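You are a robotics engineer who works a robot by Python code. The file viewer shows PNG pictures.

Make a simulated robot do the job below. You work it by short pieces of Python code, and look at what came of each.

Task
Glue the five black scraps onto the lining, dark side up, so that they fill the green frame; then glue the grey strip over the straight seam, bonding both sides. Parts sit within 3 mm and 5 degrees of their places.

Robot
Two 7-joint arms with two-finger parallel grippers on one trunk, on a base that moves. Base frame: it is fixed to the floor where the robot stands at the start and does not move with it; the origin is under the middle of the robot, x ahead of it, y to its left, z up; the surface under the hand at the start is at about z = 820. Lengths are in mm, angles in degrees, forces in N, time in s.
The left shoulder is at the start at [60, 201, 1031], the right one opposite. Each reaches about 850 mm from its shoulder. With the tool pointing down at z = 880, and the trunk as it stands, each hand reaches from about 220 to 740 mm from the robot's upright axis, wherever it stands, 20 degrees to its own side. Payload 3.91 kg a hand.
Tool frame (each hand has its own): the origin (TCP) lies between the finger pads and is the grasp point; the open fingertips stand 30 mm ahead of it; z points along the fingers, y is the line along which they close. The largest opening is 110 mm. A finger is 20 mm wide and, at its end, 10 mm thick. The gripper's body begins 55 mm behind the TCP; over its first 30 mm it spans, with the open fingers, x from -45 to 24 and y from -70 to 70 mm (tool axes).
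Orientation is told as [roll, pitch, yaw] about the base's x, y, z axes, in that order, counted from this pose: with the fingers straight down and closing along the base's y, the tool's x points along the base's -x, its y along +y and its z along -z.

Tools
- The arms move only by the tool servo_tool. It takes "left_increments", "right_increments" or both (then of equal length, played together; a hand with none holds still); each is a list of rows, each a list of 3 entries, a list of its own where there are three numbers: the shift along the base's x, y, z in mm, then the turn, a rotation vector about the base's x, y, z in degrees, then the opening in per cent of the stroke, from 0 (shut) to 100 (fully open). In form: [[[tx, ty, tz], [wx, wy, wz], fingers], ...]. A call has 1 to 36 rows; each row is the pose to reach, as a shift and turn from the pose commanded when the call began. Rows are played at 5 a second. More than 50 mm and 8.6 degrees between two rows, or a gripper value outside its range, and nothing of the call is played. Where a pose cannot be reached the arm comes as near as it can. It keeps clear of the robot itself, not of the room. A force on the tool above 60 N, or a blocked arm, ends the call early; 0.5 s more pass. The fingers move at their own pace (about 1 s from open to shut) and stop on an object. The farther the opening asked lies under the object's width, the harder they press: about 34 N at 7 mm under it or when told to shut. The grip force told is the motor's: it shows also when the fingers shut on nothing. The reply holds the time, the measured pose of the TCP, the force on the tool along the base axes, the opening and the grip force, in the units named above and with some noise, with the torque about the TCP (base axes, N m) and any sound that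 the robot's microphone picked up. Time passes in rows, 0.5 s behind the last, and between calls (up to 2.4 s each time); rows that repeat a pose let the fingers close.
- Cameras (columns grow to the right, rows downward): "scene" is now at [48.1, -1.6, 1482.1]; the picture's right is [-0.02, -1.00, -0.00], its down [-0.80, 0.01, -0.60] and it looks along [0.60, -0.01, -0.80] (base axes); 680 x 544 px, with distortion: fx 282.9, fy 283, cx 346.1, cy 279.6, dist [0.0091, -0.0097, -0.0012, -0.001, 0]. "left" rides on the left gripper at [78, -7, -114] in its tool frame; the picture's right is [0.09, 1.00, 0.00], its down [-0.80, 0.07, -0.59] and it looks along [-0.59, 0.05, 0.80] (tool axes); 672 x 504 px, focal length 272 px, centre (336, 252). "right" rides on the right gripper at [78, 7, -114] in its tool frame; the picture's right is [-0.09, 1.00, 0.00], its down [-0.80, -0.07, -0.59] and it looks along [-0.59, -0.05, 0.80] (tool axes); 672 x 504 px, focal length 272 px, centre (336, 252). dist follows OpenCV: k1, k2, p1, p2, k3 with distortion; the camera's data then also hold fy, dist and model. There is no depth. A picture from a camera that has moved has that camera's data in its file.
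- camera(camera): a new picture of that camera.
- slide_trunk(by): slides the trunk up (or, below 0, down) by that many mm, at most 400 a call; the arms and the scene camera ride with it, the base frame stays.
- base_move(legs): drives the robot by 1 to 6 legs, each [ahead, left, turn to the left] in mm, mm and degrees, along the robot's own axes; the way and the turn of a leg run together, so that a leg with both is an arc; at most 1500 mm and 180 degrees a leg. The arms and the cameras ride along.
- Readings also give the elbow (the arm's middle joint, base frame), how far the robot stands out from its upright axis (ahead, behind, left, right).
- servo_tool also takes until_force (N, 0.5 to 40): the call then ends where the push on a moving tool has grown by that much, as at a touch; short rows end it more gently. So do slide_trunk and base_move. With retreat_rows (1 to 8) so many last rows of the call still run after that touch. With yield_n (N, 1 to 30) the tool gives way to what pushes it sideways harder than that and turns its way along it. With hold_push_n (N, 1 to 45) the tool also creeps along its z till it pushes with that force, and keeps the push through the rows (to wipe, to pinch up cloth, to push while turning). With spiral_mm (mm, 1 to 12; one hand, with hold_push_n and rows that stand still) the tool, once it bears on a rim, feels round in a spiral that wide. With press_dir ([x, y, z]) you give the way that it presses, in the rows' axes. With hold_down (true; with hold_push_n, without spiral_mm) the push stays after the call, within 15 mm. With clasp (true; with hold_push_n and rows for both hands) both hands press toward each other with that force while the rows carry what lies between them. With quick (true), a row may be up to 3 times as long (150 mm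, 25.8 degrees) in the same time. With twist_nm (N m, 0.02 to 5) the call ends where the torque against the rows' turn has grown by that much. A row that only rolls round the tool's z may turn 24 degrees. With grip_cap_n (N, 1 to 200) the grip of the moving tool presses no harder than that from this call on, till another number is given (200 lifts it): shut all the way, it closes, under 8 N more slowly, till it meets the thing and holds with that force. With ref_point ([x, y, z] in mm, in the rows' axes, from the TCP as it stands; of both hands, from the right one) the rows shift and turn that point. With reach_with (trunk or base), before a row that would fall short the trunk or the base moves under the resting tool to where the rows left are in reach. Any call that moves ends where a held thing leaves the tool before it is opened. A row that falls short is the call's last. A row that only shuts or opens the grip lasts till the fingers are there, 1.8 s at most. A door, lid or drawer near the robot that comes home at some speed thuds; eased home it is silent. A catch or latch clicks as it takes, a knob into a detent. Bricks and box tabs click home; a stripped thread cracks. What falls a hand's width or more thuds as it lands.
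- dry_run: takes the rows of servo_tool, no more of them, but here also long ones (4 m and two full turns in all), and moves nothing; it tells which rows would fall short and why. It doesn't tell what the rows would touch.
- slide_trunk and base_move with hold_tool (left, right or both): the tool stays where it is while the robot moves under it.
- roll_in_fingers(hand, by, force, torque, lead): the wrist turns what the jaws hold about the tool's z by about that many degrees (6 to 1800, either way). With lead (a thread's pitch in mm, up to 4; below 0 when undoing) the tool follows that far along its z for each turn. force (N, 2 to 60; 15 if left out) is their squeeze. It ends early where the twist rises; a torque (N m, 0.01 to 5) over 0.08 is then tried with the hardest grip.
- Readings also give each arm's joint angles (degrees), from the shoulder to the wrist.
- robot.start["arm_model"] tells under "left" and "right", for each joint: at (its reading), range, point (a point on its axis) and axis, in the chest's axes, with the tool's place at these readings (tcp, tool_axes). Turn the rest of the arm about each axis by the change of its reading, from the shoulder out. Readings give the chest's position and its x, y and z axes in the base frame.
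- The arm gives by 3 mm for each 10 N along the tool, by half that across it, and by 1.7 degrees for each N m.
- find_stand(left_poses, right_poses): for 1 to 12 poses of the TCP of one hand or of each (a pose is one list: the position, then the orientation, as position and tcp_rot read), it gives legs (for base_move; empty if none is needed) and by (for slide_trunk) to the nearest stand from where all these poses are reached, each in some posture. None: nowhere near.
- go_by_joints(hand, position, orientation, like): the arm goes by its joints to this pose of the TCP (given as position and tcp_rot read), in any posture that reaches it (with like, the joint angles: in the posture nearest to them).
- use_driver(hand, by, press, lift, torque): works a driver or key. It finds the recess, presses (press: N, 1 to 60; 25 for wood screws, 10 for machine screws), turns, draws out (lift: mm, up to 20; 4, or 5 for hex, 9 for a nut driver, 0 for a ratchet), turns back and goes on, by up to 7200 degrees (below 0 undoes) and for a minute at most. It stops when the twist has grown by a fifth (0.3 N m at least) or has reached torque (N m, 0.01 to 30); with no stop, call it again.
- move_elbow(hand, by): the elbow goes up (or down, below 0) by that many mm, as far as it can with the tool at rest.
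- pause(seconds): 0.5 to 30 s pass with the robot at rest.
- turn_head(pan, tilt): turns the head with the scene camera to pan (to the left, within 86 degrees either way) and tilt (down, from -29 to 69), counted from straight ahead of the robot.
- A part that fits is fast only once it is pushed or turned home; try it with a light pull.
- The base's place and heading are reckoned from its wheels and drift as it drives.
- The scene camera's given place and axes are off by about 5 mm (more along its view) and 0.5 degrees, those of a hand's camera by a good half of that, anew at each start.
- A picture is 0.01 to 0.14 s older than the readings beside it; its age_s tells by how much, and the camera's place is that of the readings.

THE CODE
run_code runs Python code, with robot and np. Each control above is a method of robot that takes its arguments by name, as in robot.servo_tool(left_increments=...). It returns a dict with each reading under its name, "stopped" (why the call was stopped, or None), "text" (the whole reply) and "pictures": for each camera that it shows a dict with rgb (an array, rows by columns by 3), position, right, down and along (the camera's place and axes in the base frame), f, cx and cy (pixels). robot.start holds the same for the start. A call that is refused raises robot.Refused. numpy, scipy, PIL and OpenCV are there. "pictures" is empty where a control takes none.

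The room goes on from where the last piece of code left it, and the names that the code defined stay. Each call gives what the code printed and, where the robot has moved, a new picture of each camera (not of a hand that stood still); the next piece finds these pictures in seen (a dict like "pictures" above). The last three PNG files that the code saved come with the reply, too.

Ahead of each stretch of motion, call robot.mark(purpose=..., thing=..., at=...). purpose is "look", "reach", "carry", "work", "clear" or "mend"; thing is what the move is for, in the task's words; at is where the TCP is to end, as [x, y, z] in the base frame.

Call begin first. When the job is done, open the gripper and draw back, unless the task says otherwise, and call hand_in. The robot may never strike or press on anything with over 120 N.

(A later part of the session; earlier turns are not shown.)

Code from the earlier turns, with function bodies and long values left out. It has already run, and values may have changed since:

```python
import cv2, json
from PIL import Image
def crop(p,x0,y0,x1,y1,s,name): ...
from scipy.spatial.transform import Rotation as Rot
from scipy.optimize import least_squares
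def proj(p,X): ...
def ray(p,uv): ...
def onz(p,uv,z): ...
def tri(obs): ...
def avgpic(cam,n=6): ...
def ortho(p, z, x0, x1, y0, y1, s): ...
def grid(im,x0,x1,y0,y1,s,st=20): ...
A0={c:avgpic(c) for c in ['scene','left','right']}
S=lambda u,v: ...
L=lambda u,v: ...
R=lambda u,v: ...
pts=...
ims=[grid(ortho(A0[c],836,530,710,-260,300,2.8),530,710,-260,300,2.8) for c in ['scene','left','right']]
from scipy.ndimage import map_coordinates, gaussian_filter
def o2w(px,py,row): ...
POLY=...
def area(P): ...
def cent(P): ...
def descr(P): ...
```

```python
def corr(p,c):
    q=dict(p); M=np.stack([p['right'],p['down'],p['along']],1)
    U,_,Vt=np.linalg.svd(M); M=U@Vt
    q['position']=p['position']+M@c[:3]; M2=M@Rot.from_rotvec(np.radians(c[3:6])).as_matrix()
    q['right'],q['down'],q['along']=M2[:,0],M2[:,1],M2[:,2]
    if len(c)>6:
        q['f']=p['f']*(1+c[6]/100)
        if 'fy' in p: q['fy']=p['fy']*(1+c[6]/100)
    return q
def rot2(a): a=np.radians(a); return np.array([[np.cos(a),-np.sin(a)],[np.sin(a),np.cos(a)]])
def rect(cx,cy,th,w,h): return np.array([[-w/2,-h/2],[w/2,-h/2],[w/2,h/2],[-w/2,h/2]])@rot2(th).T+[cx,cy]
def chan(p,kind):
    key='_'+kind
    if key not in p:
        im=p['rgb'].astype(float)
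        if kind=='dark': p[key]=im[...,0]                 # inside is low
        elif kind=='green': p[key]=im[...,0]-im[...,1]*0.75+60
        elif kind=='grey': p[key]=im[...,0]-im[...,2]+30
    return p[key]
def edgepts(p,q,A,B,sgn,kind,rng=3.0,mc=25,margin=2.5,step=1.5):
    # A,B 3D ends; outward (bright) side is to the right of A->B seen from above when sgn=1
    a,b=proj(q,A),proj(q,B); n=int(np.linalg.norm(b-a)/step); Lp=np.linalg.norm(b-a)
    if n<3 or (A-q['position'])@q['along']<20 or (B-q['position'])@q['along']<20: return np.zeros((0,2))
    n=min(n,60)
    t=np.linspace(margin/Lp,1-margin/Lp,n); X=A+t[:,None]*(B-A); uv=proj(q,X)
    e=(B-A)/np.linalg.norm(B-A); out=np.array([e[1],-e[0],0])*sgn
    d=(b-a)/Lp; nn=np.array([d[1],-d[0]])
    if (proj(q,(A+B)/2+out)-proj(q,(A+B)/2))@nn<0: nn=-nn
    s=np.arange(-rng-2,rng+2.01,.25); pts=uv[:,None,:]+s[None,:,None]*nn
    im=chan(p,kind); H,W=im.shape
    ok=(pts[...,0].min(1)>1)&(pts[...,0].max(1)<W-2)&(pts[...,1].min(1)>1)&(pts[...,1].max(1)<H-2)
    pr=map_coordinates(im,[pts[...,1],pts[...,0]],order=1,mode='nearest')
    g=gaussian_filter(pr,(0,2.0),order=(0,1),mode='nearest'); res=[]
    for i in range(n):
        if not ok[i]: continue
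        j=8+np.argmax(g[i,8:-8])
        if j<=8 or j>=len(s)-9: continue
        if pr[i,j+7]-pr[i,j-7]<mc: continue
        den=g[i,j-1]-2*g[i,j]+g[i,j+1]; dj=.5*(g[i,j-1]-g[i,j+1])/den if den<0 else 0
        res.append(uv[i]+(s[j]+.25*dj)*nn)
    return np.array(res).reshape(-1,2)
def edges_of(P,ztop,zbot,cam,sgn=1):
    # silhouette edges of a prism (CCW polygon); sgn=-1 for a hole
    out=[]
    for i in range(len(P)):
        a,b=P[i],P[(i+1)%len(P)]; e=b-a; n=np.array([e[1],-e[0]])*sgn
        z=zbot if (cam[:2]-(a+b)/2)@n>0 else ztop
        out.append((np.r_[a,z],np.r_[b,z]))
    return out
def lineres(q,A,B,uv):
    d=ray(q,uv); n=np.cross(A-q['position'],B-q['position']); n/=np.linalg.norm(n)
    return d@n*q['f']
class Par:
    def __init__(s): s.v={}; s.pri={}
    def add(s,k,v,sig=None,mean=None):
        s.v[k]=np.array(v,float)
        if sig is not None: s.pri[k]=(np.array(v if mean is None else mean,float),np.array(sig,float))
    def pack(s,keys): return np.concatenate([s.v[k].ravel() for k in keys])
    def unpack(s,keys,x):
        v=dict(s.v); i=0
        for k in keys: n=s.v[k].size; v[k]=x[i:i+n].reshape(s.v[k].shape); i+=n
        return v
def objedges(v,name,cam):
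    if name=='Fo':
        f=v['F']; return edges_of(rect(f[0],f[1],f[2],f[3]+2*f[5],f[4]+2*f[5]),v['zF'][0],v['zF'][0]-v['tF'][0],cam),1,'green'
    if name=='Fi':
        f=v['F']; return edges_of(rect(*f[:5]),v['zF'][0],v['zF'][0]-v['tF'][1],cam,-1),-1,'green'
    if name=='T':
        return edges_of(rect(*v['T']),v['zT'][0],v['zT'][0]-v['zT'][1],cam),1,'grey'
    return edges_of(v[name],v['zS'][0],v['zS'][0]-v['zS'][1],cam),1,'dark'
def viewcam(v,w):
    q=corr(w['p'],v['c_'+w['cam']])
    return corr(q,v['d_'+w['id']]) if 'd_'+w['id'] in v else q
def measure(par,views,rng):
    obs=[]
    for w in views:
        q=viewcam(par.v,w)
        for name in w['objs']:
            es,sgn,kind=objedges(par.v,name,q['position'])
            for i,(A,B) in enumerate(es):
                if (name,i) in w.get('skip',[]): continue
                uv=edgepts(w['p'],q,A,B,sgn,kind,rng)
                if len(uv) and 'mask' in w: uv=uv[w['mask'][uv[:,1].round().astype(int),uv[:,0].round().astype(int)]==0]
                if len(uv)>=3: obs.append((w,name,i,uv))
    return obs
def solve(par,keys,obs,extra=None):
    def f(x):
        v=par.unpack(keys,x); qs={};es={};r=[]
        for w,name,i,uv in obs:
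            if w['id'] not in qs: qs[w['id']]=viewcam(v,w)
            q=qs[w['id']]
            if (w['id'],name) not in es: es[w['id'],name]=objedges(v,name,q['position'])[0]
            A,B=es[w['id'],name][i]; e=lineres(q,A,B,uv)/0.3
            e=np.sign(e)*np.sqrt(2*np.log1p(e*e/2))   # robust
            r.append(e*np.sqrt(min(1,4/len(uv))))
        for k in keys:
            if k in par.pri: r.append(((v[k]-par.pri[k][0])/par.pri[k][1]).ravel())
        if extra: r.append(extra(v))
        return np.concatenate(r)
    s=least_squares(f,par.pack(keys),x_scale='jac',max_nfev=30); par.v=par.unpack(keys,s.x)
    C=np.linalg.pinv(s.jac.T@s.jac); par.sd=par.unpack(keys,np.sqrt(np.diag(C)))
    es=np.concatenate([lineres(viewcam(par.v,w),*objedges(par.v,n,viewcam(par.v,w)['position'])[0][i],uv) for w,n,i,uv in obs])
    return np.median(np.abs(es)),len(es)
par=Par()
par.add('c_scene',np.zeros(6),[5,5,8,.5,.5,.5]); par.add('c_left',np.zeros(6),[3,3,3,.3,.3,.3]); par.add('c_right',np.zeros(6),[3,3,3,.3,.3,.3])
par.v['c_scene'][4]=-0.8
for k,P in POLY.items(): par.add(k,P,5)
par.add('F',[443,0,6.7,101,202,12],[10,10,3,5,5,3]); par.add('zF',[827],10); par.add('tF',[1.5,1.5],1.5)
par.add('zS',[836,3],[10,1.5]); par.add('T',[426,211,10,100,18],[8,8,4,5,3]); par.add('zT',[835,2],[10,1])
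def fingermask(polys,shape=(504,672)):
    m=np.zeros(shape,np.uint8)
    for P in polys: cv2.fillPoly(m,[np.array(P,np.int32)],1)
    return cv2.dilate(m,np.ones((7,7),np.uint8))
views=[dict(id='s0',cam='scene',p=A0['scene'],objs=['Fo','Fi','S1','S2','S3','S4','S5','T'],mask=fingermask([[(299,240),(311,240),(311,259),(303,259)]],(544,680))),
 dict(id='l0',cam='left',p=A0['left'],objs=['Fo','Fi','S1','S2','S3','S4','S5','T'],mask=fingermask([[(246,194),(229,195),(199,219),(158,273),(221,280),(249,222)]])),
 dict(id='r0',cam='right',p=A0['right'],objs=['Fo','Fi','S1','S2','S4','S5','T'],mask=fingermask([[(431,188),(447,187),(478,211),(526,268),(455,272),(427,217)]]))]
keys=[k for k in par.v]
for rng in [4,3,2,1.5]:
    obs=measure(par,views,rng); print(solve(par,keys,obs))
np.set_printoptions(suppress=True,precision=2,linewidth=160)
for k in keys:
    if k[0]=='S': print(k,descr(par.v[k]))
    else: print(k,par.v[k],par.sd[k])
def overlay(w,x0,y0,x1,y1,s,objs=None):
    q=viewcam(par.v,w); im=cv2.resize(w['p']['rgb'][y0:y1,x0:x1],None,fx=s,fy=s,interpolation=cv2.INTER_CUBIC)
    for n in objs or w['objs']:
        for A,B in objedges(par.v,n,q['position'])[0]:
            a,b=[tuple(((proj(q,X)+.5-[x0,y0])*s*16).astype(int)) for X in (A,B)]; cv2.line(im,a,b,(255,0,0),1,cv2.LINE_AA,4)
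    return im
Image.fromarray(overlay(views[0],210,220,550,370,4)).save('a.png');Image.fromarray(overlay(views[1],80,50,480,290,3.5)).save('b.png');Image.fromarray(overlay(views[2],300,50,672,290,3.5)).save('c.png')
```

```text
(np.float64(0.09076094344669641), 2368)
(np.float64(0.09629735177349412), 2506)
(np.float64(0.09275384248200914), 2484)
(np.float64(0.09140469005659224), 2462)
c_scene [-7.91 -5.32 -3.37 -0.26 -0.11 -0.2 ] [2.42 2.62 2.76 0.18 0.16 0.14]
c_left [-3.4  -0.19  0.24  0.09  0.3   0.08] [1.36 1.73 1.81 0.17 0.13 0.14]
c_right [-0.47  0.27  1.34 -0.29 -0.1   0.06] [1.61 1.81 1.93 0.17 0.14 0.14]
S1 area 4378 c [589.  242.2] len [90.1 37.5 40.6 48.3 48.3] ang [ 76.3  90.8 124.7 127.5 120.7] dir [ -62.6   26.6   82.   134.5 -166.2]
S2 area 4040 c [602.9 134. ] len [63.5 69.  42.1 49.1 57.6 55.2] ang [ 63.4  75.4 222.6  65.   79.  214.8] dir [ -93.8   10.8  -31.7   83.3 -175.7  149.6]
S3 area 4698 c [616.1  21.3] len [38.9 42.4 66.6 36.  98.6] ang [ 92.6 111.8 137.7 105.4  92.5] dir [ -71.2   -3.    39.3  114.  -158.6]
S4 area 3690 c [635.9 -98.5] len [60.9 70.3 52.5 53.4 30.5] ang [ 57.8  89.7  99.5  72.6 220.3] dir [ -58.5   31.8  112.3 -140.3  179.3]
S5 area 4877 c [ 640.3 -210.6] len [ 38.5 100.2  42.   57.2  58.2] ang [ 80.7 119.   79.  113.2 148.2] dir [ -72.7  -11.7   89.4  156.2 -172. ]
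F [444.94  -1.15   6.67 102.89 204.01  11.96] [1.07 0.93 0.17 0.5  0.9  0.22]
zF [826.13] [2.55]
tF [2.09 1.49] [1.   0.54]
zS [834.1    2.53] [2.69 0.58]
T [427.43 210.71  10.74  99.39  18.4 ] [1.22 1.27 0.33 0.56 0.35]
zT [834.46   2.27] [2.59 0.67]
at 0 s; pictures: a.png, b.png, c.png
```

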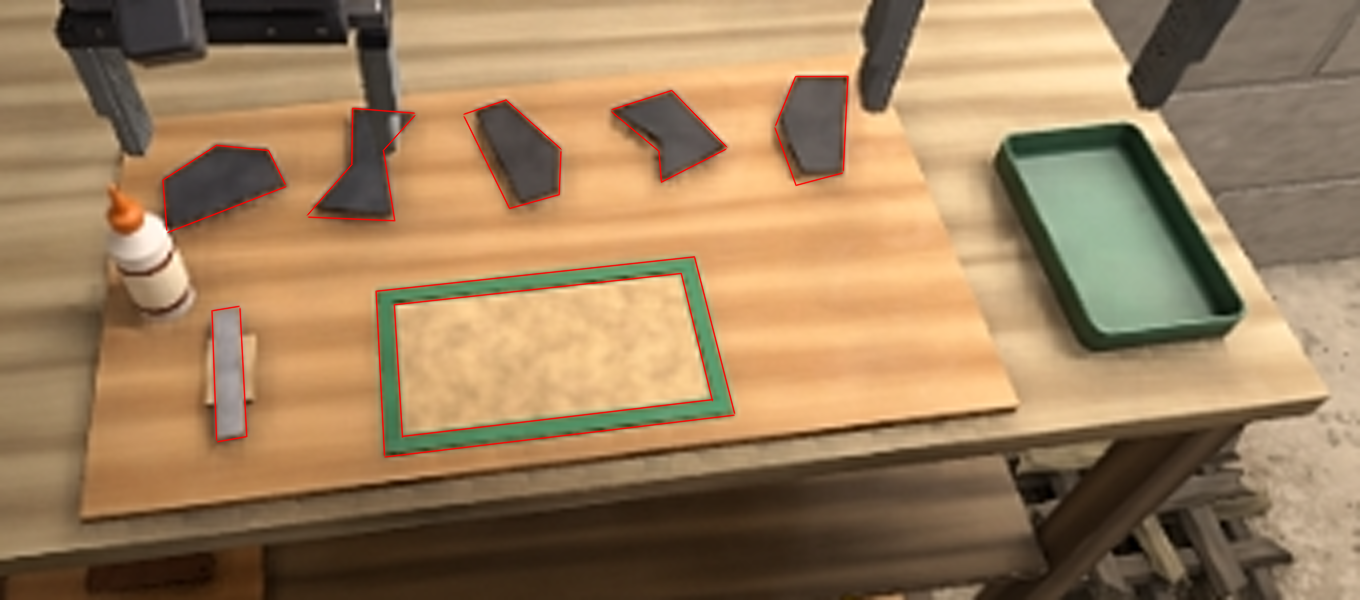

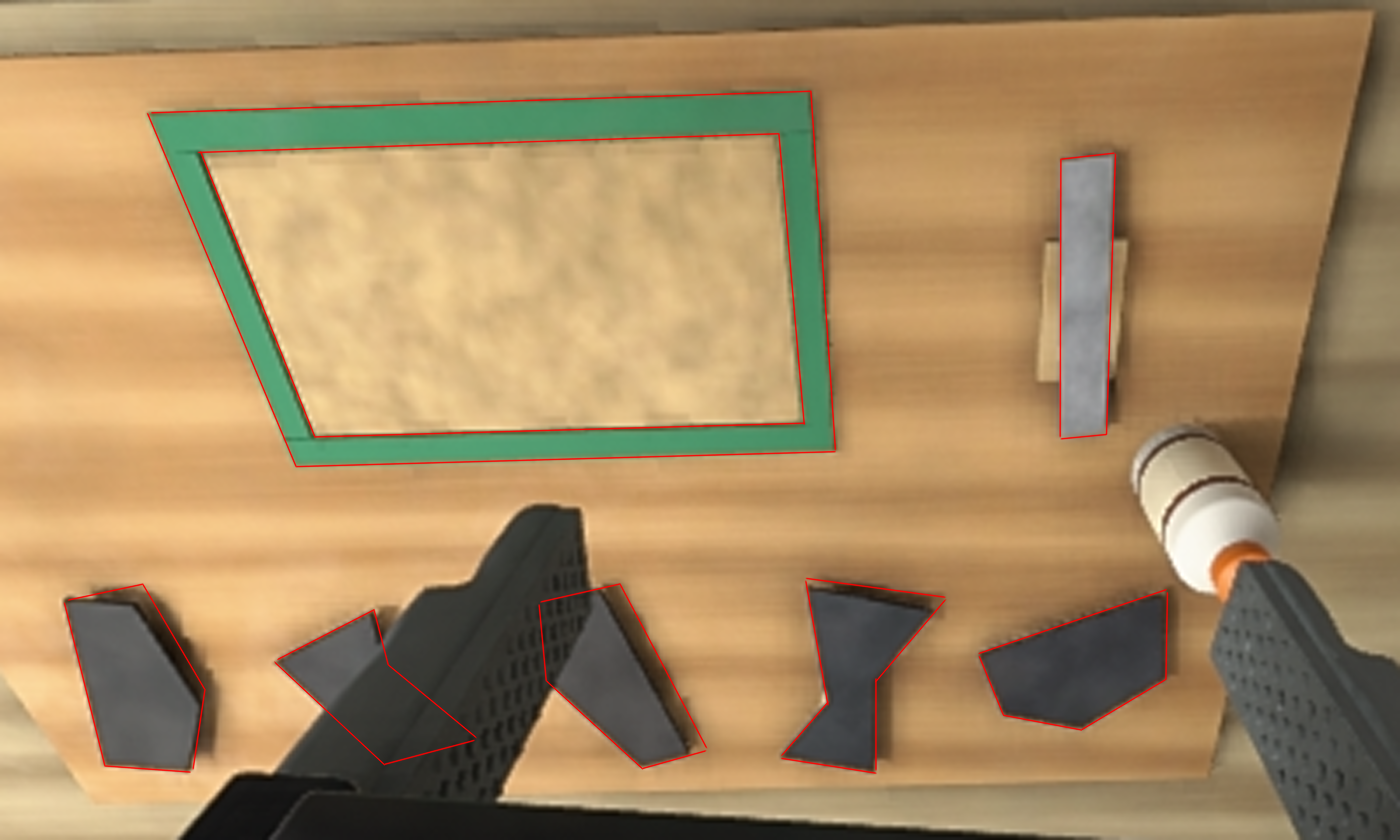

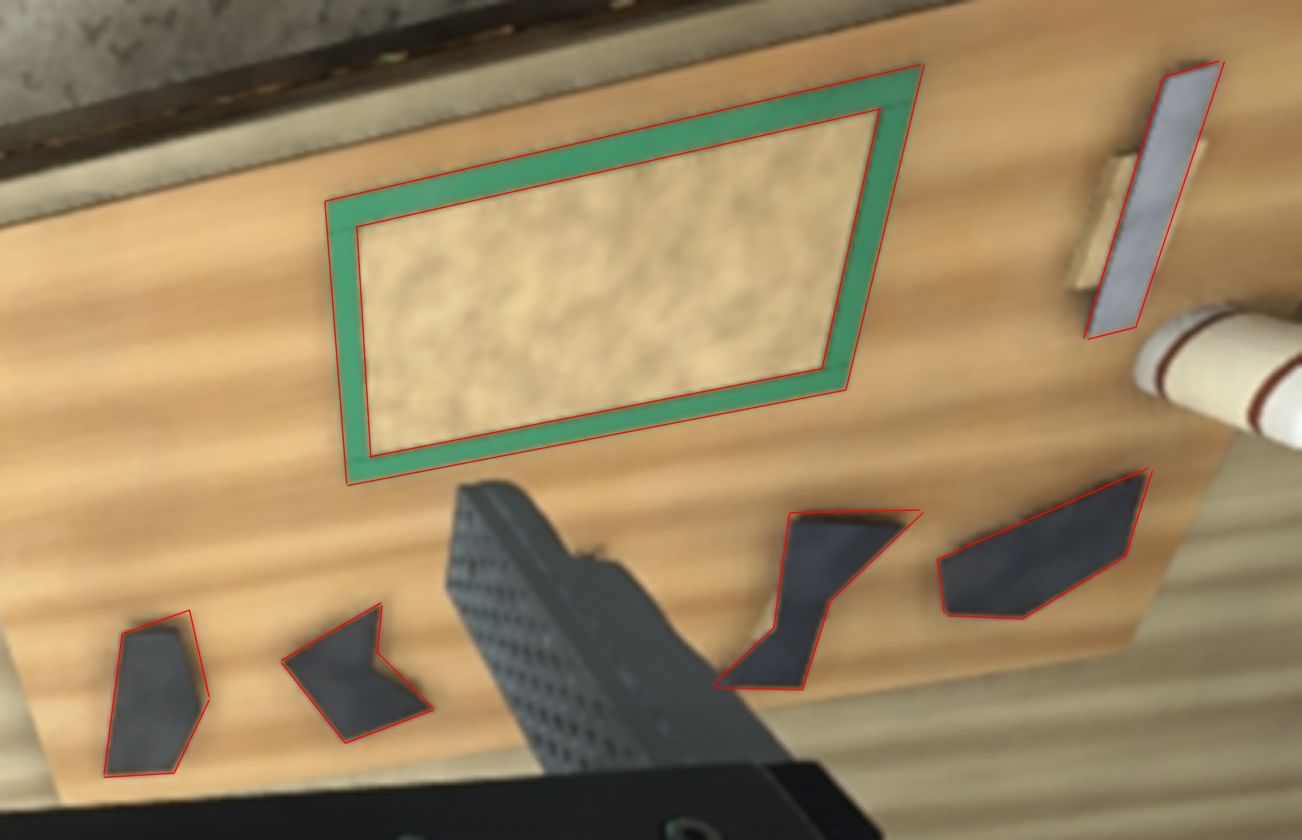

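```python
def chan2(p,kind):
    key='__'+kind
    if key not in p:
        im=p['rgb'].astype(float); R_,G_,B_=im[...,0],im[...,1],im[...,2]
        if kind=='green': p[key]=((R_-G_)/(R_+G_+20)*300, R_-0.75*G_)
        elif kind=='dark': p[key]=((R_-B_)/(R_+B_+20)*300, R_-0.6*B_)
        else: p[key]=((R_-B_)/(R_+B_+20)*300, R_-B_)
    return p[key]
def edgepts(p,q,A,B,sgn,kind,rng=3.0,mc=18,margin=2.5,step=1.5):
    if (A-q['position'])@q['along']<20 or (B-q['position'])@q['along']<20: return np.zeros((0,2))
    a,b=proj(q,A),proj(q,B); Lp=np.linalg.norm(b-a); n=int(Lp/step)
    if n<3: return np.zeros((0,2))
    n=min(n,60)
    t=np.linspace(margin/Lp,1-margin/Lp,n); X=A+t[:,None]*(B-A); uv=proj(q,X)
    e=(B-A)/np.linalg.norm(B-A); out=np.array([e[1],-e[0],0])*sgn
    d=(b-a)/Lp; nn=np.array([d[1],-d[0]])
    if (proj(q,(A+B)/2+out)-proj(q,(A+B)/2))@nn<0: nn=-nn
    s=np.arange(-rng-3,rng+3.01,.25); pts=uv[:,None,:]+s[None,:,None]*nn
    im,im2=chan2(p,kind); H,W=im.shape
    ok=(pts[...,0].min(1)>1)&(pts[...,0].max(1)<W-2)&(pts[...,1].min(1)>1)&(pts[...,1].max(1)<H-2)
    pr=map_coordinates(im,[pts[...,1],pts[...,0]],order=1,mode='nearest'); pr2=map_coordinates(im2,[pts[...,1],pts[...,0]],order=1,mode='nearest')
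    g=gaussian_filter(pr,(0,2.5),order=(0,1),mode='nearest'); g2=gaussian_filter(pr2,(0,2.0),order=(0,1),mode='nearest'); res=[]
    for i in range(n):
        if not ok[i]: continue
        j=12+np.argmax(g[i,12:-12])
        if j<=12 or j>=len(s)-13: continue
        if pr[i,j+8]-pr[i,j-8]<mc: continue
        k=np.argmax(g2[i,j-4:j+5])
        if 0<k<8: j=j-4+k; gg=g2[i]
        else: gg=g[i]
        den=gg[j-1]-2*gg[j]+gg[j+1]; dj=.5*(gg[j-1]-gg[j+1])/den if den<0 else 0
        res.append(uv[i]+(s[j]+.25*dj)*nn)
    return np.array(res).reshape(-1,2)
for k,P in POLY.items(): par.v[k]=P.copy()
for rng in [3,2,1.5]:
    obs=measure(par,views,rng); print(solve(par,keys,obs))
for k in keys:
    if k[0]=='S': print(k,descr(par.v[k]))
    else: print(k,par.v[k],par.sd[k])
qs,ql,qr=[viewcam(par.v,w) for w in views]
# bottle model overlay
def bottle_rings(q,im,x0,y0,s,base,axis,prof,col=(0,0,255)):
    axis=np.array(axis,float); e1=np.cross(axis,[0.3,1,0.1]); e1/=np.linalg.norm(e1); e2=np.cross(axis,e1); t=np.linspace(0,2*np.pi,60)
    for h,r in prof:
        X=np.array(base)+axis*h+r*(np.cos(t)[:,None]*e1+np.sin(t)[:,None]*e2)
        cv2.polylines(im,[((proj(q,X)+.5-[x0,y0])*s*16).astype(np.int32)],True,col,1,cv2.LINE_AA,4)
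    return im
def zoom(p,x0,y0,x1,y1,s): return cv2.resize(p['rgb'][y0:y1,x0:x1],None,fx=s,fy=s,interpolation=cv2.INTER_CUBIC)
bx=[490.5,262,823]
d=ray(qs,(237.4,265.7)); t=np.linalg.lstsq(d[:2,None],(np.array(bx[:2])-qs['position'][:2]),rcond=None)[0][0]; print('tip',qs['position']+t*d)
prof=[(0,20),(15,20),(60,20),(75,20),(92,11),(105,11),(130,2)]
a=bottle_rings(qs,zoom(A0['scene'],225,255,275,310,12),225,255,12,bx,[0,0,1],prof)
b=bottle_rings(ql,zoom(A0['left'],395,165,455,231,10),395,165,10,bx,[0,0,1],prof)
c=bottle_rings(qr,zoom(A0['right'],612,125,672,191,10),612,125,10,bx,[0,0,1],prof)
Image.fromarray(np.hstack([a,b,c])).save('a.png')
Image.fromarray(overlay(views[1],80,50,480,290,3.5)).save('b.png');Image.fromarray(overlay(views[2],300,50,672,290,3.5)).save('c.png')
```

```text
(np.float64(0.11625720326957478), 2497)
(np.float64(0.11645062168229992), 2461)
(np.float64(0.11246651034058903), 2456)
c_scene [-3.57  1.48 -4.61  0.19 -0.49 -0.04] [2.46 2.64 2.78 0.18 0.16 0.14]
c_left [-2.88  0.63 -0.53  0.27  0.32  0.22] [1.37 1.74 1.81 0.17 0.13 0.14]
c_right [ 0.18 -1.02  0.26 -0.3  -0.07  0.16] [1.62 1.82 1.94 0.17 0.14 0.14]
S1 area 3953 c [588.2 243.2] len [87.8 34.9 38.1 47.5 44.6] ang [ 79.3  85.9 129.  129.4 116.4] dir [ -62.8   31.3   82.3  132.9 -163.5]
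S2 area 3345 c [604.8 134.1] len [55.1 65.8 39.9 46.3 53.3 47.4] ang [ 70.3  70.9 224.3  62.8  79.3 212.4] dir [ -97.9   11.2  -33.1   84.1 -175.1  152.4]
S3 area 3206 c [617.3  19.3] len [26.2 38.2 62.  25.  93.3] ang [ 90.1 116.3 136.6 106.6  90.4] dir [ -68.5   -4.9   38.6  111.9 -158.5]
S4 area 2971 c [634.5 -98.9] len [54.5 66.5 48.4 42.9 38.6] ang [ 59.1  89.6  99.2  62.7 229.4] dir [ -58.9   31.6  112.4 -130.3 -179.7]
S5 area 3868 c [ 641.3 -211. ] len [28.5 96.  37.8 46.7 54.7] ang [ 97.3 104.1  80.2 112.6 146. ] dir [ -87.4  -11.5   88.4  155.8 -170.1]
F [443.55  -0.01   6.58 102.87 203.82  11.92] [1.07 0.93 0.17 0.5  0.9  0.22]
zF [826.95] [2.55]
tF [2.44 1.47] [1.   0.54]
zS [833.57   0.96] [2.7  0.56]
T [426.44 211.84  10.71  99.42  18.53] [1.23 1.28 0.33 0.57 0.37]
zT [835.32   2.35] [2.6  0.68]
tip [488.72 265.   952.79]
at 0 s; pictures: a.png, b.png, c.png
```

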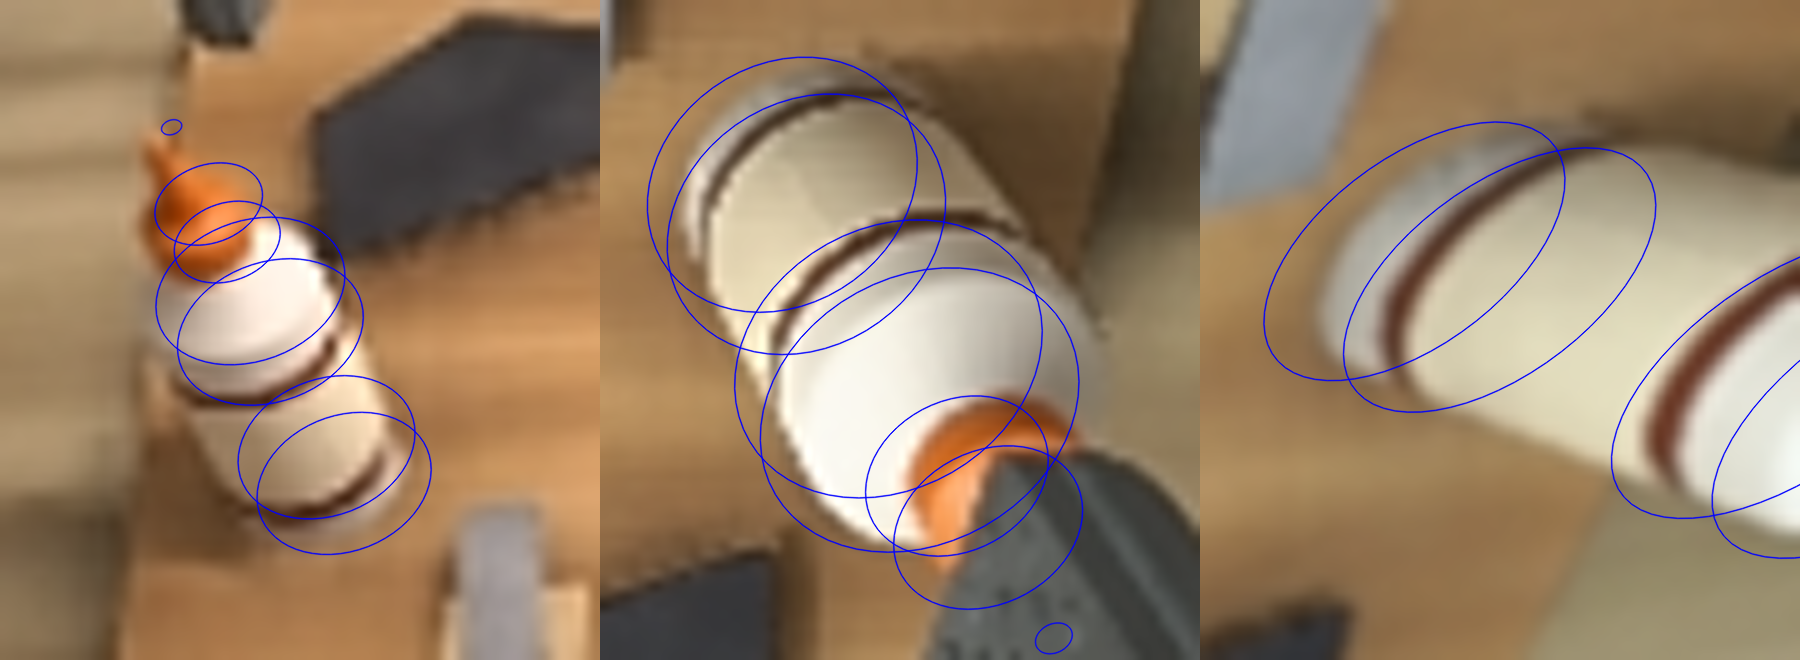

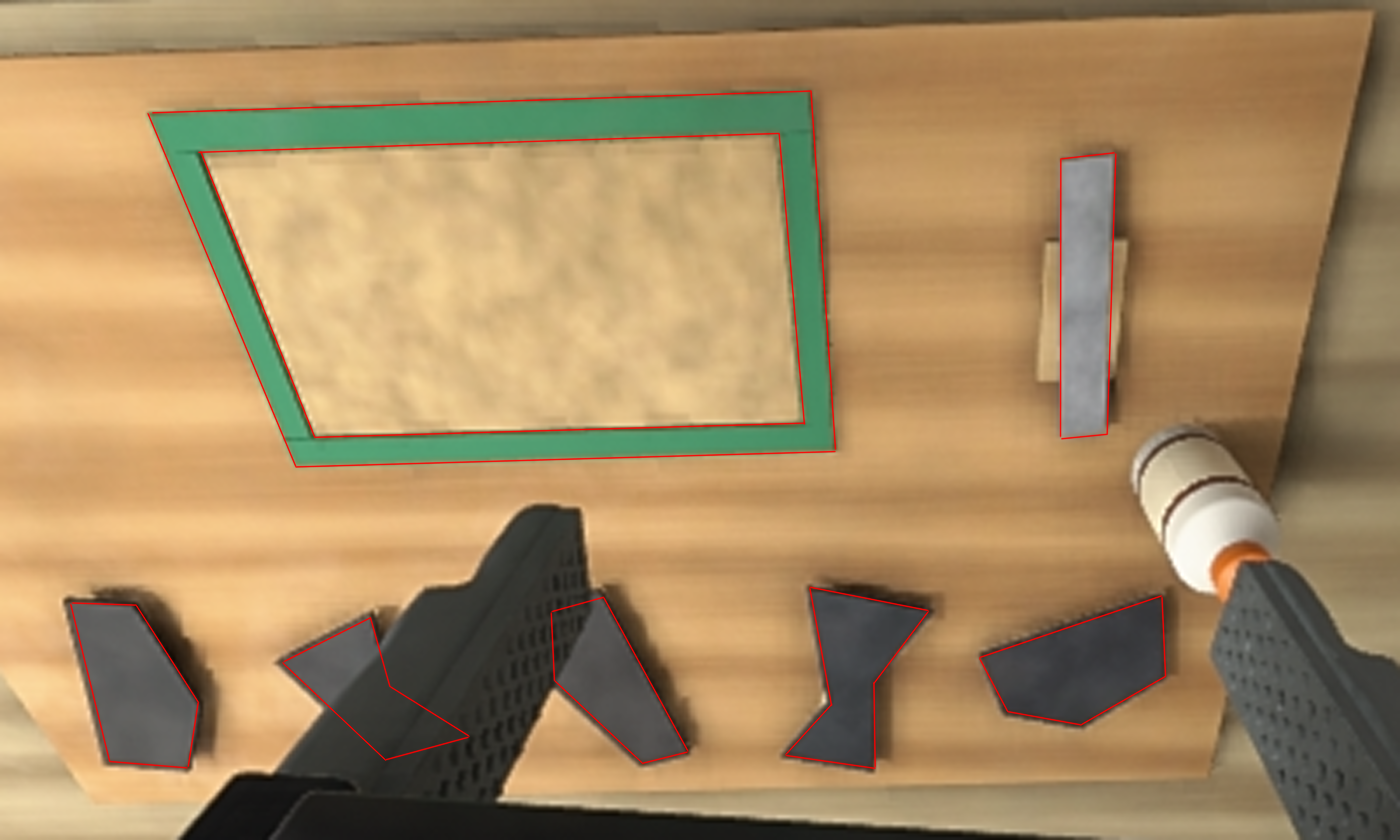

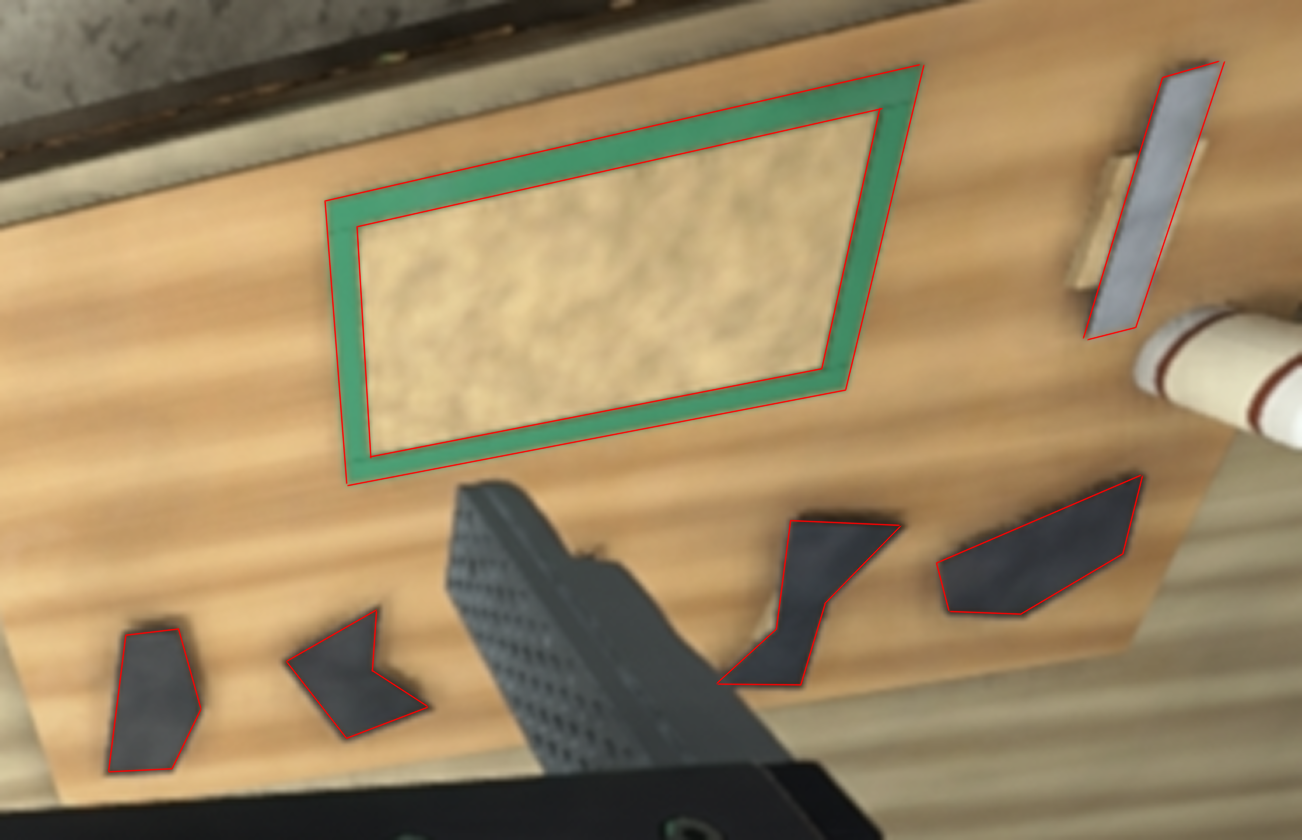

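```python
R0=np.diag([-1.,1,-1])
def Rrpy(rpy): return Rot.from_euler('xyz',rpy,degrees=True).as_matrix()@R0
def rpyR(M): return Rot.from_matrix(M@R0.T).as_euler('xyz',degrees=True)
def Rdown(yaw): return Rrpy([0,0,yaw])
def Rside(phi,pitch,roll):
    # tool z has heading phi, pitched down; roll 0 = tool x (camera side) up
    z=np.array([np.cos(np.radians(phi))*np.cos(np.radians(pitch)),np.sin(np.radians(phi))*np.cos(np.radians(pitch)),-np.sin(np.radians(pitch))])
    x=np.array([0,0,1.])-z*z[2]; x/=np.linalg.norm(x); y=np.cross(z,x)
    return Rot.from_rotvec(z*np.radians(roll)).as_matrix()@np.stack([x,y,z],1)
for uv in [(178,367),(168,400),(231,349),(540,320),(0,380),(125,535),(40,470)]: print(uv,onz(qs,uv,820))
rp=[[590,238,865,0,0,116.6],[590,238,910,0,0,116.6],[641,-211,865,0,0,91.5],[641,-211,910,0,0,91.5],[605,134,900,0,0,83],[426,212,865,0,0,10.7]]
for poses in [rp, [[*q[:5],q[5]-180] for q in rp[:5]], rp[2:], rp[2:4]]:
    try: print(robot.find_stand(right_poses=poses)['text'])
    except Exception as e: print(e)
crop(A0['scene'],0,300,680,544,2,'a.png')
Image.fromarray(np.vstack([A0['left']['rgb'][:120],A0['right']['rgb'][:120]])).resize((1344,480)).save('b.png')
```

```text
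(178, 367) [287.36 404.42 820.  ]
(168, 400) [212.5 401.2 820. ]
(231, 349) [330.93 288.37 820.  ]
(540, 320) [ 398.52 -509.6   820.  ]
(0, 380) [259.05 817.24 820.  ]
(125, 535) [-15.89 397.01 820.  ]
(40, 470) [ 80.78 610.23 820.  ]
legs: [[0.0, 0.0, 60.0]]
by: 0.0
legs: [[0.0, 0.0, 60.0]]
by: 0.0
legs: [[0.0, 75.0, 0.0], [0.0, 0.0, 30.0]]
by: 0.0
legs: [[0.0, 0.0, 30.0]]
by: 0.0
at 0 s; pictures: scene, a.png, b.png
```

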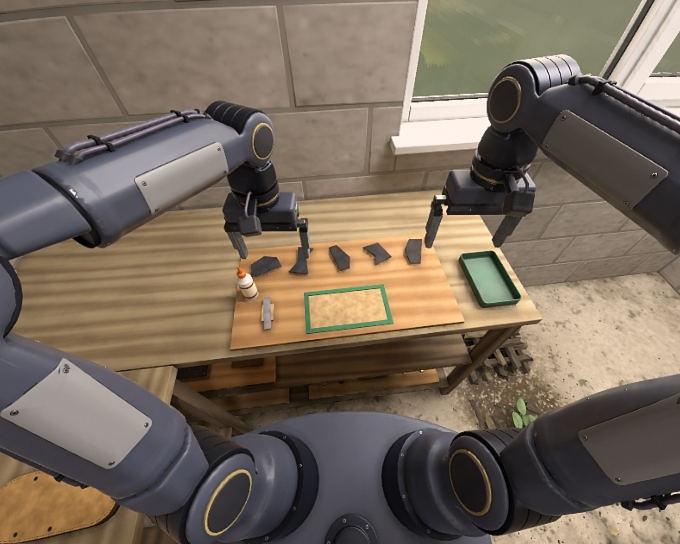

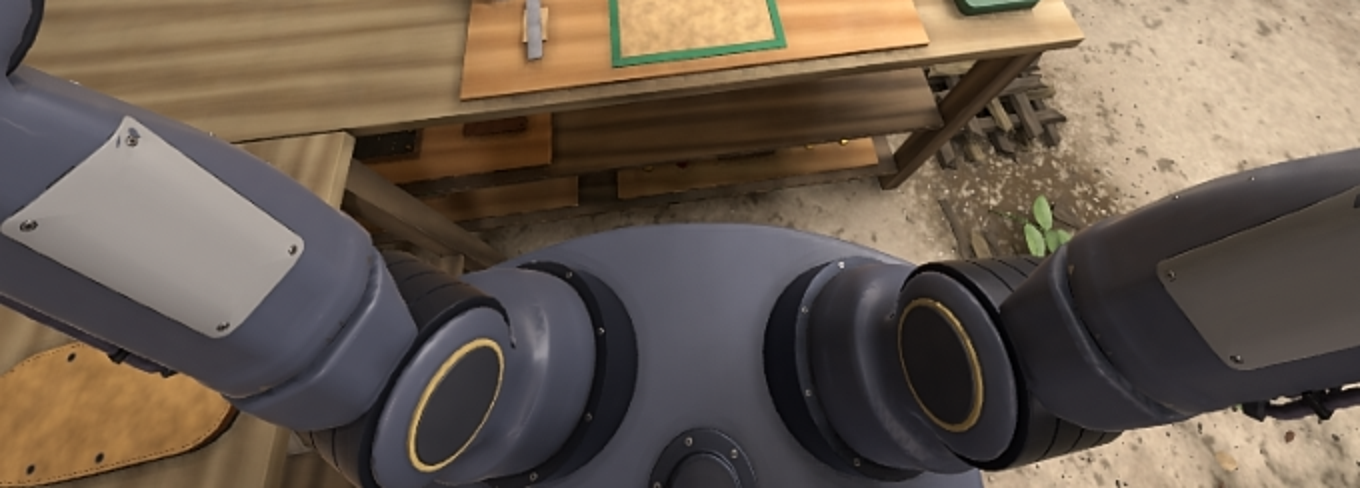

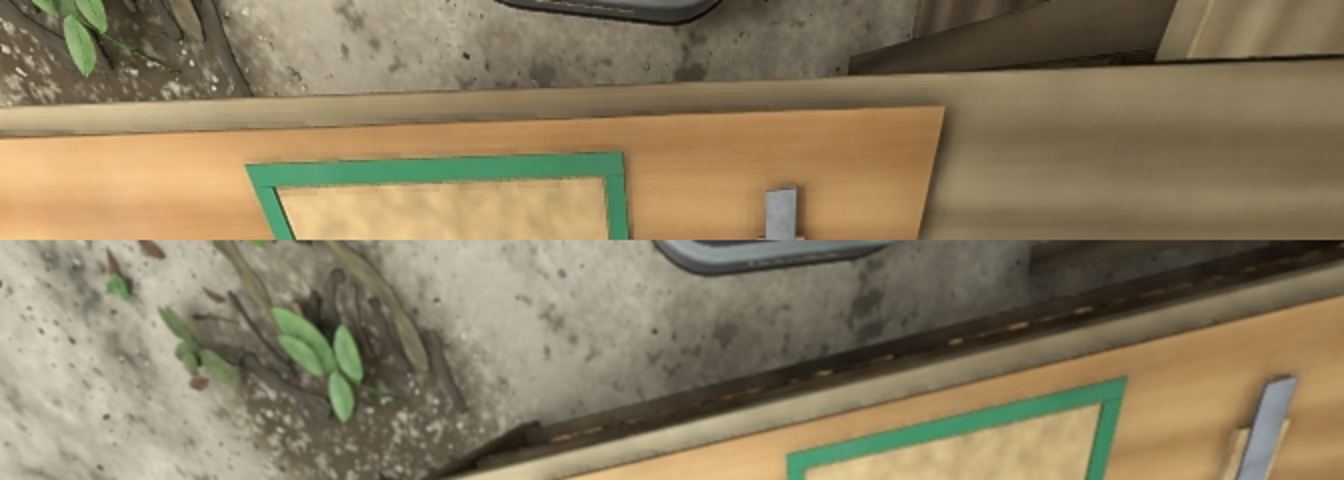

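```python
AM=robot.start['arm_model']; ST=robot.start
def fk(hand,q,chest=None,all=False):
    m=AM[hand]; M=np.eye(3); t=np.zeros(3); pts=[]; axs=[]
    for i in range(7):
        p=np.array(m['point'][i]); a=np.array(m['axis'][i]); a=a/np.linalg.norm(a)
        pts.append(M@p+t); axs.append(M@a)
        Ri=Rot.from_rotvec(a*np.radians(q[i]-m['at'][i])).as_matrix()
        t=t+M@(p-Ri@p); M=M@Ri
    cp,cR=chest if chest else (np.array(ST['chest position']),np.array(ST['chest axes']).T)
    P=cR@(M@np.array(m['tcp'])+t)+cp; Rm=cR@M@np.array(m['tool_axes']).T
    if all: return P,Rm,np.array(pts)@cR.T+cp,np.array(axs)@cR.T
    return P,Rm
def ik(hand,P,Rm,q0,chest=None,w=0.02):
    rg=np.array(AM[hand]['range']); q0=np.clip(np.array(q0,float),rg[:,0]+2.1,rg[:,1]-2.1)
    def f(q):
        p,r=fk(hand,q,chest); return np.r_[p-P,np.degrees(Rot.from_matrix(r@Rm.T).as_rotvec())*3,w*(q-q0)]
    s=least_squares(f,q0,bounds=(rg[:,0]+2,rg[:,1]-2)); return s.x,np.linalg.norm(s.fun[:6])
print(fk('left',ST['left_joint angles']),fk('right',ST['right_joint angles']))
def dry(hand,poses,cur):
    P0_,R0_=cur; rows=[[list(map(float,np.array(P)-P0_)),list(map(float,np.degrees(Rot.from_matrix(Rm@R0_.T).as_rotvec()))),100] for P,Rm in poses]
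    return robot.dry_run(**{hand+'_increments':rows})['text']
curR=(np.array(ST['right_position']),Rrpy(ST['right_tcp_rot'])); curL=(np.array(ST['left_position']),Rrpy(ST['left_tcp_rot']))
for name,P,yaws in [('S5',[641,-211,865],[91.5,-88.5]),('S4',[635,-99,865],[-58,122,32]),('S3',[617,19,865],[111.5,-68.5]),('S2',[605,134,865],[83,-97]),('S1',[590,238,865],[116.6,-63.4,26.6])]:
    for y in yaws:
        q,e=ik('right',np.array(P),Rdown(y),ST['right_joint angles'])
        print(name,y,q.round(),round(e,1),'|',dry('right',[(P,Rdown(y))],curR)[:400])
for uv in [(250,2),(300,9),(340,12),(358,2)]: print(onz(ql,uv,150),onz(ql,uv,250))
for uv in [(328,1),(338,14),(355,17),(430,7),(444,1)]: print(onz(qr,uv,150),onz(qr,uv,250))
```

```text
(array([ 421.2 ,  139.98, 1100.38]), array([[-1.,  0.,  0.],
       [ 0.,  1., -0.],
       [-0., -0., -1.]])) (array([ 395.63, -201.77, 1154.43]), array([[-1.,  0.,  0.],
       [ 0.,  1.,  0.],
       [-0.,  0., -1.]]))
S5 91.5 [  8.  62.  21.  53. -41.  72. -75.] 0.0 | every row is in reach
S5 -88.5 [ -3.  61.  -7.  53. -15.  67.  95.] 0.0 | every row is in reach
S4 -58 [-11.  65.  -1.  52. -20.  68.  77.] 0.0 | every row is in reach
S4 122 [ -1.  67.  24.  52. -44.  74. -93.] 0.0 | every row is in reach
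S4 32 [ -5.  66.  13.  52. -34.  71.  -7.] 0.0 | every row is in reach
S3 111.5 [-14.  74.  22.  45. -41.  76. -75.] 0.0 | every row is in reach
S3 -68.5 [-22.  72.  -2.  45. -18.  71.  97.] 0.0 | every row is in reach
S2 83 [-29.  88.  15.  19. -32.  85. -46.] 0.1 | every row is in reach
S2 -97 [-31.  88.   2.  19. -19.  84. 132.] 0.1 | every row is in reach
S1 116.6 [-38.  98.  13.   4. -28.  85. -76.] 25.9 | right hand would fall short: row 1 (row 1: the arm would meet the other arm; short by 90.0 mm and 19.0 degrees; no clear posture reaches the last pose from here; it does with the base 0.0 mm ahead and 200.0 to the left; it does with the tool turned by [28.0, -9.0, 0.0] degrees about the base axes; with reach_with the robot looks for a place from which the rows are in reach)
S1 -63.4 [-39.  98.  10.   4. -26.  85. 104.] 25.8 | right hand would fall short: row 1 (row 1: the arm would meet the other arm; short by 94.0 mm and 10.0 degrees; no clear posture reaches the last pose from here; it does with the base 0.0 mm ahead and 200.0 to the left; it does with the tool turned by [28.0, -9.0, 0.0] degrees about the base axes; with reach_with the robot looks for a place from which the rows are in reach)
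S1 26.6 [-38.  98.  11.   4. -27.  85.  14.] 25.8 | right hand would fall short: row 1 (row 1: the arm would meet the other arm; short by 94.0 mm and 4.0 degrees; no clear posture reaches the last pose from here; it does with the base 0.0 mm ahead and 200.0 to the left; it does with the tool turned by [28.0, -9.0, 0.0] degrees about the base axes; with reach_with the robot looks for a place from which the rows are in reach)
[ 245.49 -120.84  150.  ] [254.76 -97.08 250.  ]
[247.99  23.28 150.  ] [257.03  33.47 250.  ]
[244.28 140.56 150.  ] [253.67 139.71 250.  ]
[217.99 190.41 150.  ] [229.86 184.87 250.  ]
[ 200.6  -208.85  150.  ] [ 211.27 -207.64  250.  ]
[ 233.02 -181.25  150.  ] [ 240.79 -182.51  250.  ]
[ 244.91 -129.15  150.  ] [ 251.61 -135.08  250.  ]
[242.78 100.75 150.  ] [249.67  74.22 250.  ]
[232.91 141.48 150.  ] [240.68 111.3  250.  ]
at 0 s; pictures: scene
```

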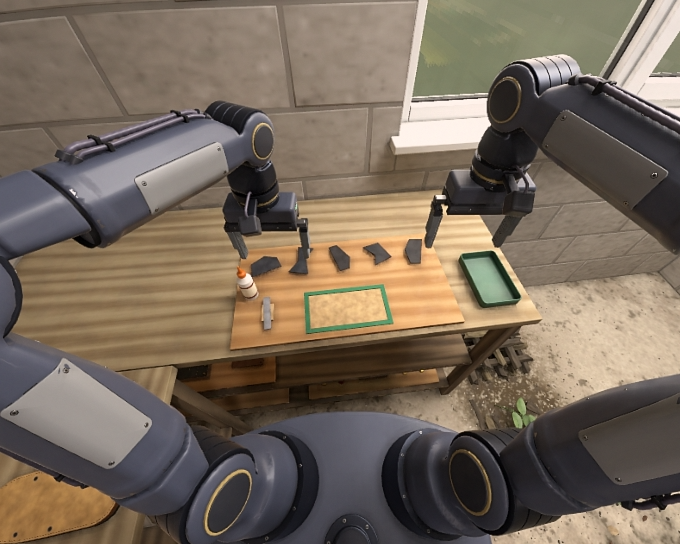

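```python
from scipy.spatial.transform import Slerp
def Rz(a): return Rot.from_euler('z',a,degrees=True).as_matrix()
stand=(11,66,7)
def tostand(P,Rm): return Rz(-stand[2])@(np.array(P,float)-[stand[0],stand[1],0]), Rz(-stand[2])@Rm
def interp(a,b,n):
    sl=Slerp([0,1],Rot.from_matrix([a[1],b[1]])); return [(np.array(a[0])+(np.array(b[0])-a[0])*t,sl(t).as_matrix()) for t in np.linspace(0,1,n+1)[1:]]
def simpath(hand,poses,q,chest=None,show=3):
    for i,(P,Rm) in enumerate(poses):
        q,e=ik(hand,P,Rm,q,chest)
        if i%show==show-1 or e>1 or i==len(poses)-1: print(i,q.round(),round(e,1),'elbow',fk(hand,q,chest,True)[2][3].round())
    return q
for phi in [-45,-65]:
    print('phi',phi)
    G=np.array([489.5,266,873]); Rg=Rside(phi,13,0); pre=G-Rg[:,2]*75+[0,0,15]
    nz=Rg.T@np.array([0,0,80.])
    way=[curL,tostand(pre,Rg),tostand(G,Rg),tostand(G+[0,0,70],Rg)]
    Rd=Rside(phi,30,180)
    for sg in [1,-1]:
        w2=way+[tostand([470,150,950],Rside(phi,22,sg*90)),tostand(np.array([475,-60,830])-Rd@nz,Rd),tostand(np.array([400,90,830])-Rd@nz,Rd)]
        poses=sum([interp(a,b,n) for a,b,n in zip(w2[:-1],w2[1:],[9,3,3,6,6,3])],[])
        print(' sg',sg); simpath('left',poses,ST['left_joint angles'])
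        try: print(dry('left',poses,curL)[:600])
        except Exception as e: print(e)
```

```text
phi -45
 sg 1
2 [-4. 18. -4. 97. 12. 70. 32.] 0.0 elbow [ 165.  304. 1336.]
5 [ 15.  24.  -6. 109.  48.  60.  25.] 0.0 elbow [ 195.  339. 1309.]
8 [ 30.  38.  -3. 121.  89.  62.  11.] 0.0 elbow [ 239.  390. 1247.]
11 [ 24.  48.   2. 115. 101.  56.   5.] 0.0 elbow [ 290.  373. 1209.]
14 [ 21.  36.   3. 118.  98.  53.  15.] 0.0 elbow [ 245.  361. 1265.]
17 [ 10.  34.   2. 123. 107.  46. -32.] 0.0 elbow [ 247.  328. 1283.]
20 [ -8.  34.  -4. 127. 125.  41. -84.] 0.0 elbow [ 245.  273. 1305.]
23 [ -36.   49.  -15.  117.  145.   40. -126.] 0.0 elbow [ 265.  136. 1292.]
26 [ -61.   67.  -29.   99.  155.   32. -151.] 0.0 elbow [ 211.   -9. 1249.]
29 [ -55.   56.  -36.  128.  147.   54. -160.] 0.0 elbow [ 221.   51. 1288.]
every row is in reach
 sg -1
2 [-4. 18. -4. 97. 12. 70. 32.] 0.0 elbow [ 165.  304. 1336.]
5 [ 15.  24.  -6. 109.  48.  60.  25.] 0.0 elbow [ 195.  339. 1309.]
8 [ 30.  38.  -3. 121.  89.  62.  11.] 0.0 elbow [ 239.  390. 1247.]
11 [ 24.  48.   2. 115. 101.  56.   5.] 0.0 elbow [ 290.  373. 1209.]
14 [ 21.  36.   3. 118.  98.  53.  15.] 0.0 elbow [ 245.  361. 1265.]
17 [ 16.  34.  10. 125. 115.  42.  49.] 0.0 elbow [ 243.  347. 1275.]
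20 [ 15.  35.  22. 127. 132.  31.  82.] 0.0 elbow [ 250.  341. 1273.]
23 [-23.  48.   4. 118. 162.  35. 120.] 0.0 elbow [ 291.  189. 1278.]
25 [-46.  58. -14. 106. 162.  32. 170.] 1.1 elbow [ 258.   66. 1270.]
26 [-33.  62.   4.  98. 162.  25. 170.] 18.0 elbow [ 311.  103. 1235.]
27 [-32.  57.   1. 109. 162.  31. 170.] 11.6 elbow [ 300.  125. 1257.]
28 [-31.  52.  -3. 119. 162.  37. 170.] 3.2 elbow [ 288.  143. 1275.]
29 [-26.  47.  -4. 128. 158.  42. 169.] 0.0 elbow [ 283.  175. 1284.]
every row is in reach
phi -65
 sg 1
2 [-4. 22. -4. 91.  9. 77. 30.] 0.0 elbow [ 189.  299. 1328.]
5 [13. 32. -5. 95. 37. 74. 30.] 0.0 elbow [ 232.  338. 1288.]
8 [ 29.  43.  -3. 101.  64.  72.  30.] 0.0 elbow [ 264.  390. 1224.]
11 [ 23.  51.   1. 101.  71.  63.  25.] 0.0 elbow [ 300.  372. 1196.]
14 [ 21.  40.   1. 104.  70.  64.  34.] 0.0 elbow [ 265.  361. 1247.]
17 [ 17.  38.   7. 109.  71.  52. -10.] 0.0 elbow [ 260.  350. 1259.]
20 [ 14.  37.  16. 116.  78.  37. -58.] 0.0 elbow [ 258.  340. 1267.]
23 [  -3.   50.   18.  110.  101.   23. -116.] 0.0 elbow [ 319.  262. 1240.]
26 [ -33.   62.    1.   95.  123.   24. -161.] 0.0 elbow [ 310.  102. 1236.]
29 [ -25.   47.   -9.  123.  118.   41. -170.] 0.0 elbow [ 285.  182. 1283.]
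every row is in reach
 sg -1
2 [-4. 22. -4. 91.  9. 77. 30.] 0.0 elbow [ 189.  299. 1328.]
5 [13. 32. -5. 95. 37. 74. 30.] 0.0 elbow [ 232.  338. 1288.]
8 [ 29.  43.  -3. 101.  64.  72.  30.] 0.0 elbow [ 264.  390. 1224.]
11 [ 23.  51.   1. 101.  71.  63.  25.] 0.0 elbow [ 300.  372. 1196.]
14 [ 21.  40.   1. 104.  70.  64.  34.] 0.0 elbow [ 265.  361. 1247.]
17 [ 12.  37.   0. 112.  79.  53.  74.] 0.0 elbow [ 260.  332. 1271.]
20 [  2.  36.   1. 116.  84.  45. 121.] 0.0 elbow [ 259.  302. 1285.]
23 [-10.  48.  10. 112. 113.  28. 146.] 0.0 elbow [ 309.  235. 1257.]
26 [-19.  64.  20.  95. 139.  13. 170.] 0.0 elbow [ 348.  157. 1203.]
29 [  1.  49.  21. 123. 127.  23. 168.] 0.0 elbow [ 316.  281. 1238.]
every row is in reach
at 0 s; pictures: scene
```

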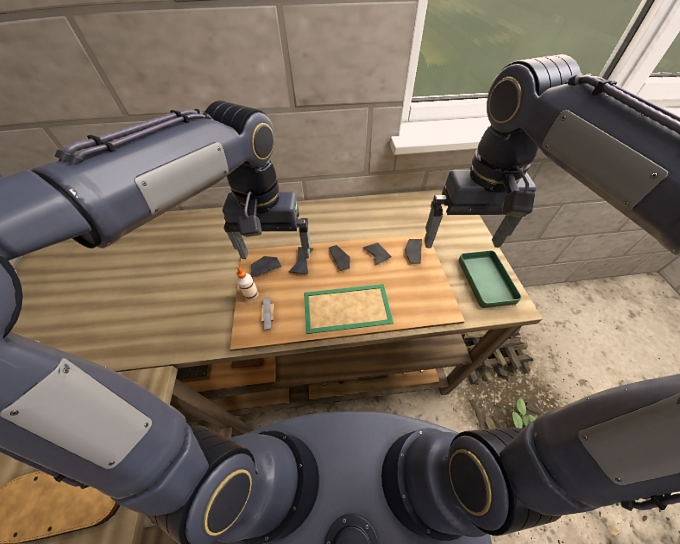

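```python
robot.mark(purpose='reach',thing='glue bottle and black scraps',at=[413,257,1098])
r=robot.base_move(legs=[[15,65,7]]); print(r['text']); LAST=r
```

```text
clock: 1.4
left_position: [413.1, 258.5, 1098.8]
left_tcp_rot: [0.1, 0.1, 7.1]
left_contact_force: [-0.3, 0.6, -0.2]
left_wrist_torque: [-0.02, 0.01, 0.0]
left_grip_width: 110.0
left_finger_force: 0.1
left_joint angles: [-21.4, 15.9, 1.5, 90.6, -19.0, 82.1, 26.9]
left_elbow: [121.7, 364.3, 1348.6]
right_position: [430.8, -84.5, 1153.4]
right_tcp_rot: [0.0, 0.2, 7.0]
right_contact_force: [0.8, -0.3, -0.4]
right_wrist_torque: [0.01, 0.02, 0.03]
right_grip_width: 109.9
right_finger_force: 0.1
right_joint angles: [-5.2, 7.6, 15.2, 87.5, -20.7, 92.3, 20.8]
right_elbow: [152.3, -231.3, 1347.4]
trunk travel left (down, up): [-475.0, 115.0]
robot x, y, heading: [15.2, 70.5, 7.3]
stands out: [474.0, 287.0, 353.0, 385.0]
chest position: [12.3, 67.3, 1031.3]
chest axes: [[0.9924, 0.1228, -0.0016], [-0.1228, 0.9924, -0.0002], [0.0016, 0.0004, 1.0]]
head pan, tilt: [-1.1, 53.3]
at 1 s; pictures: scene, right, left
```

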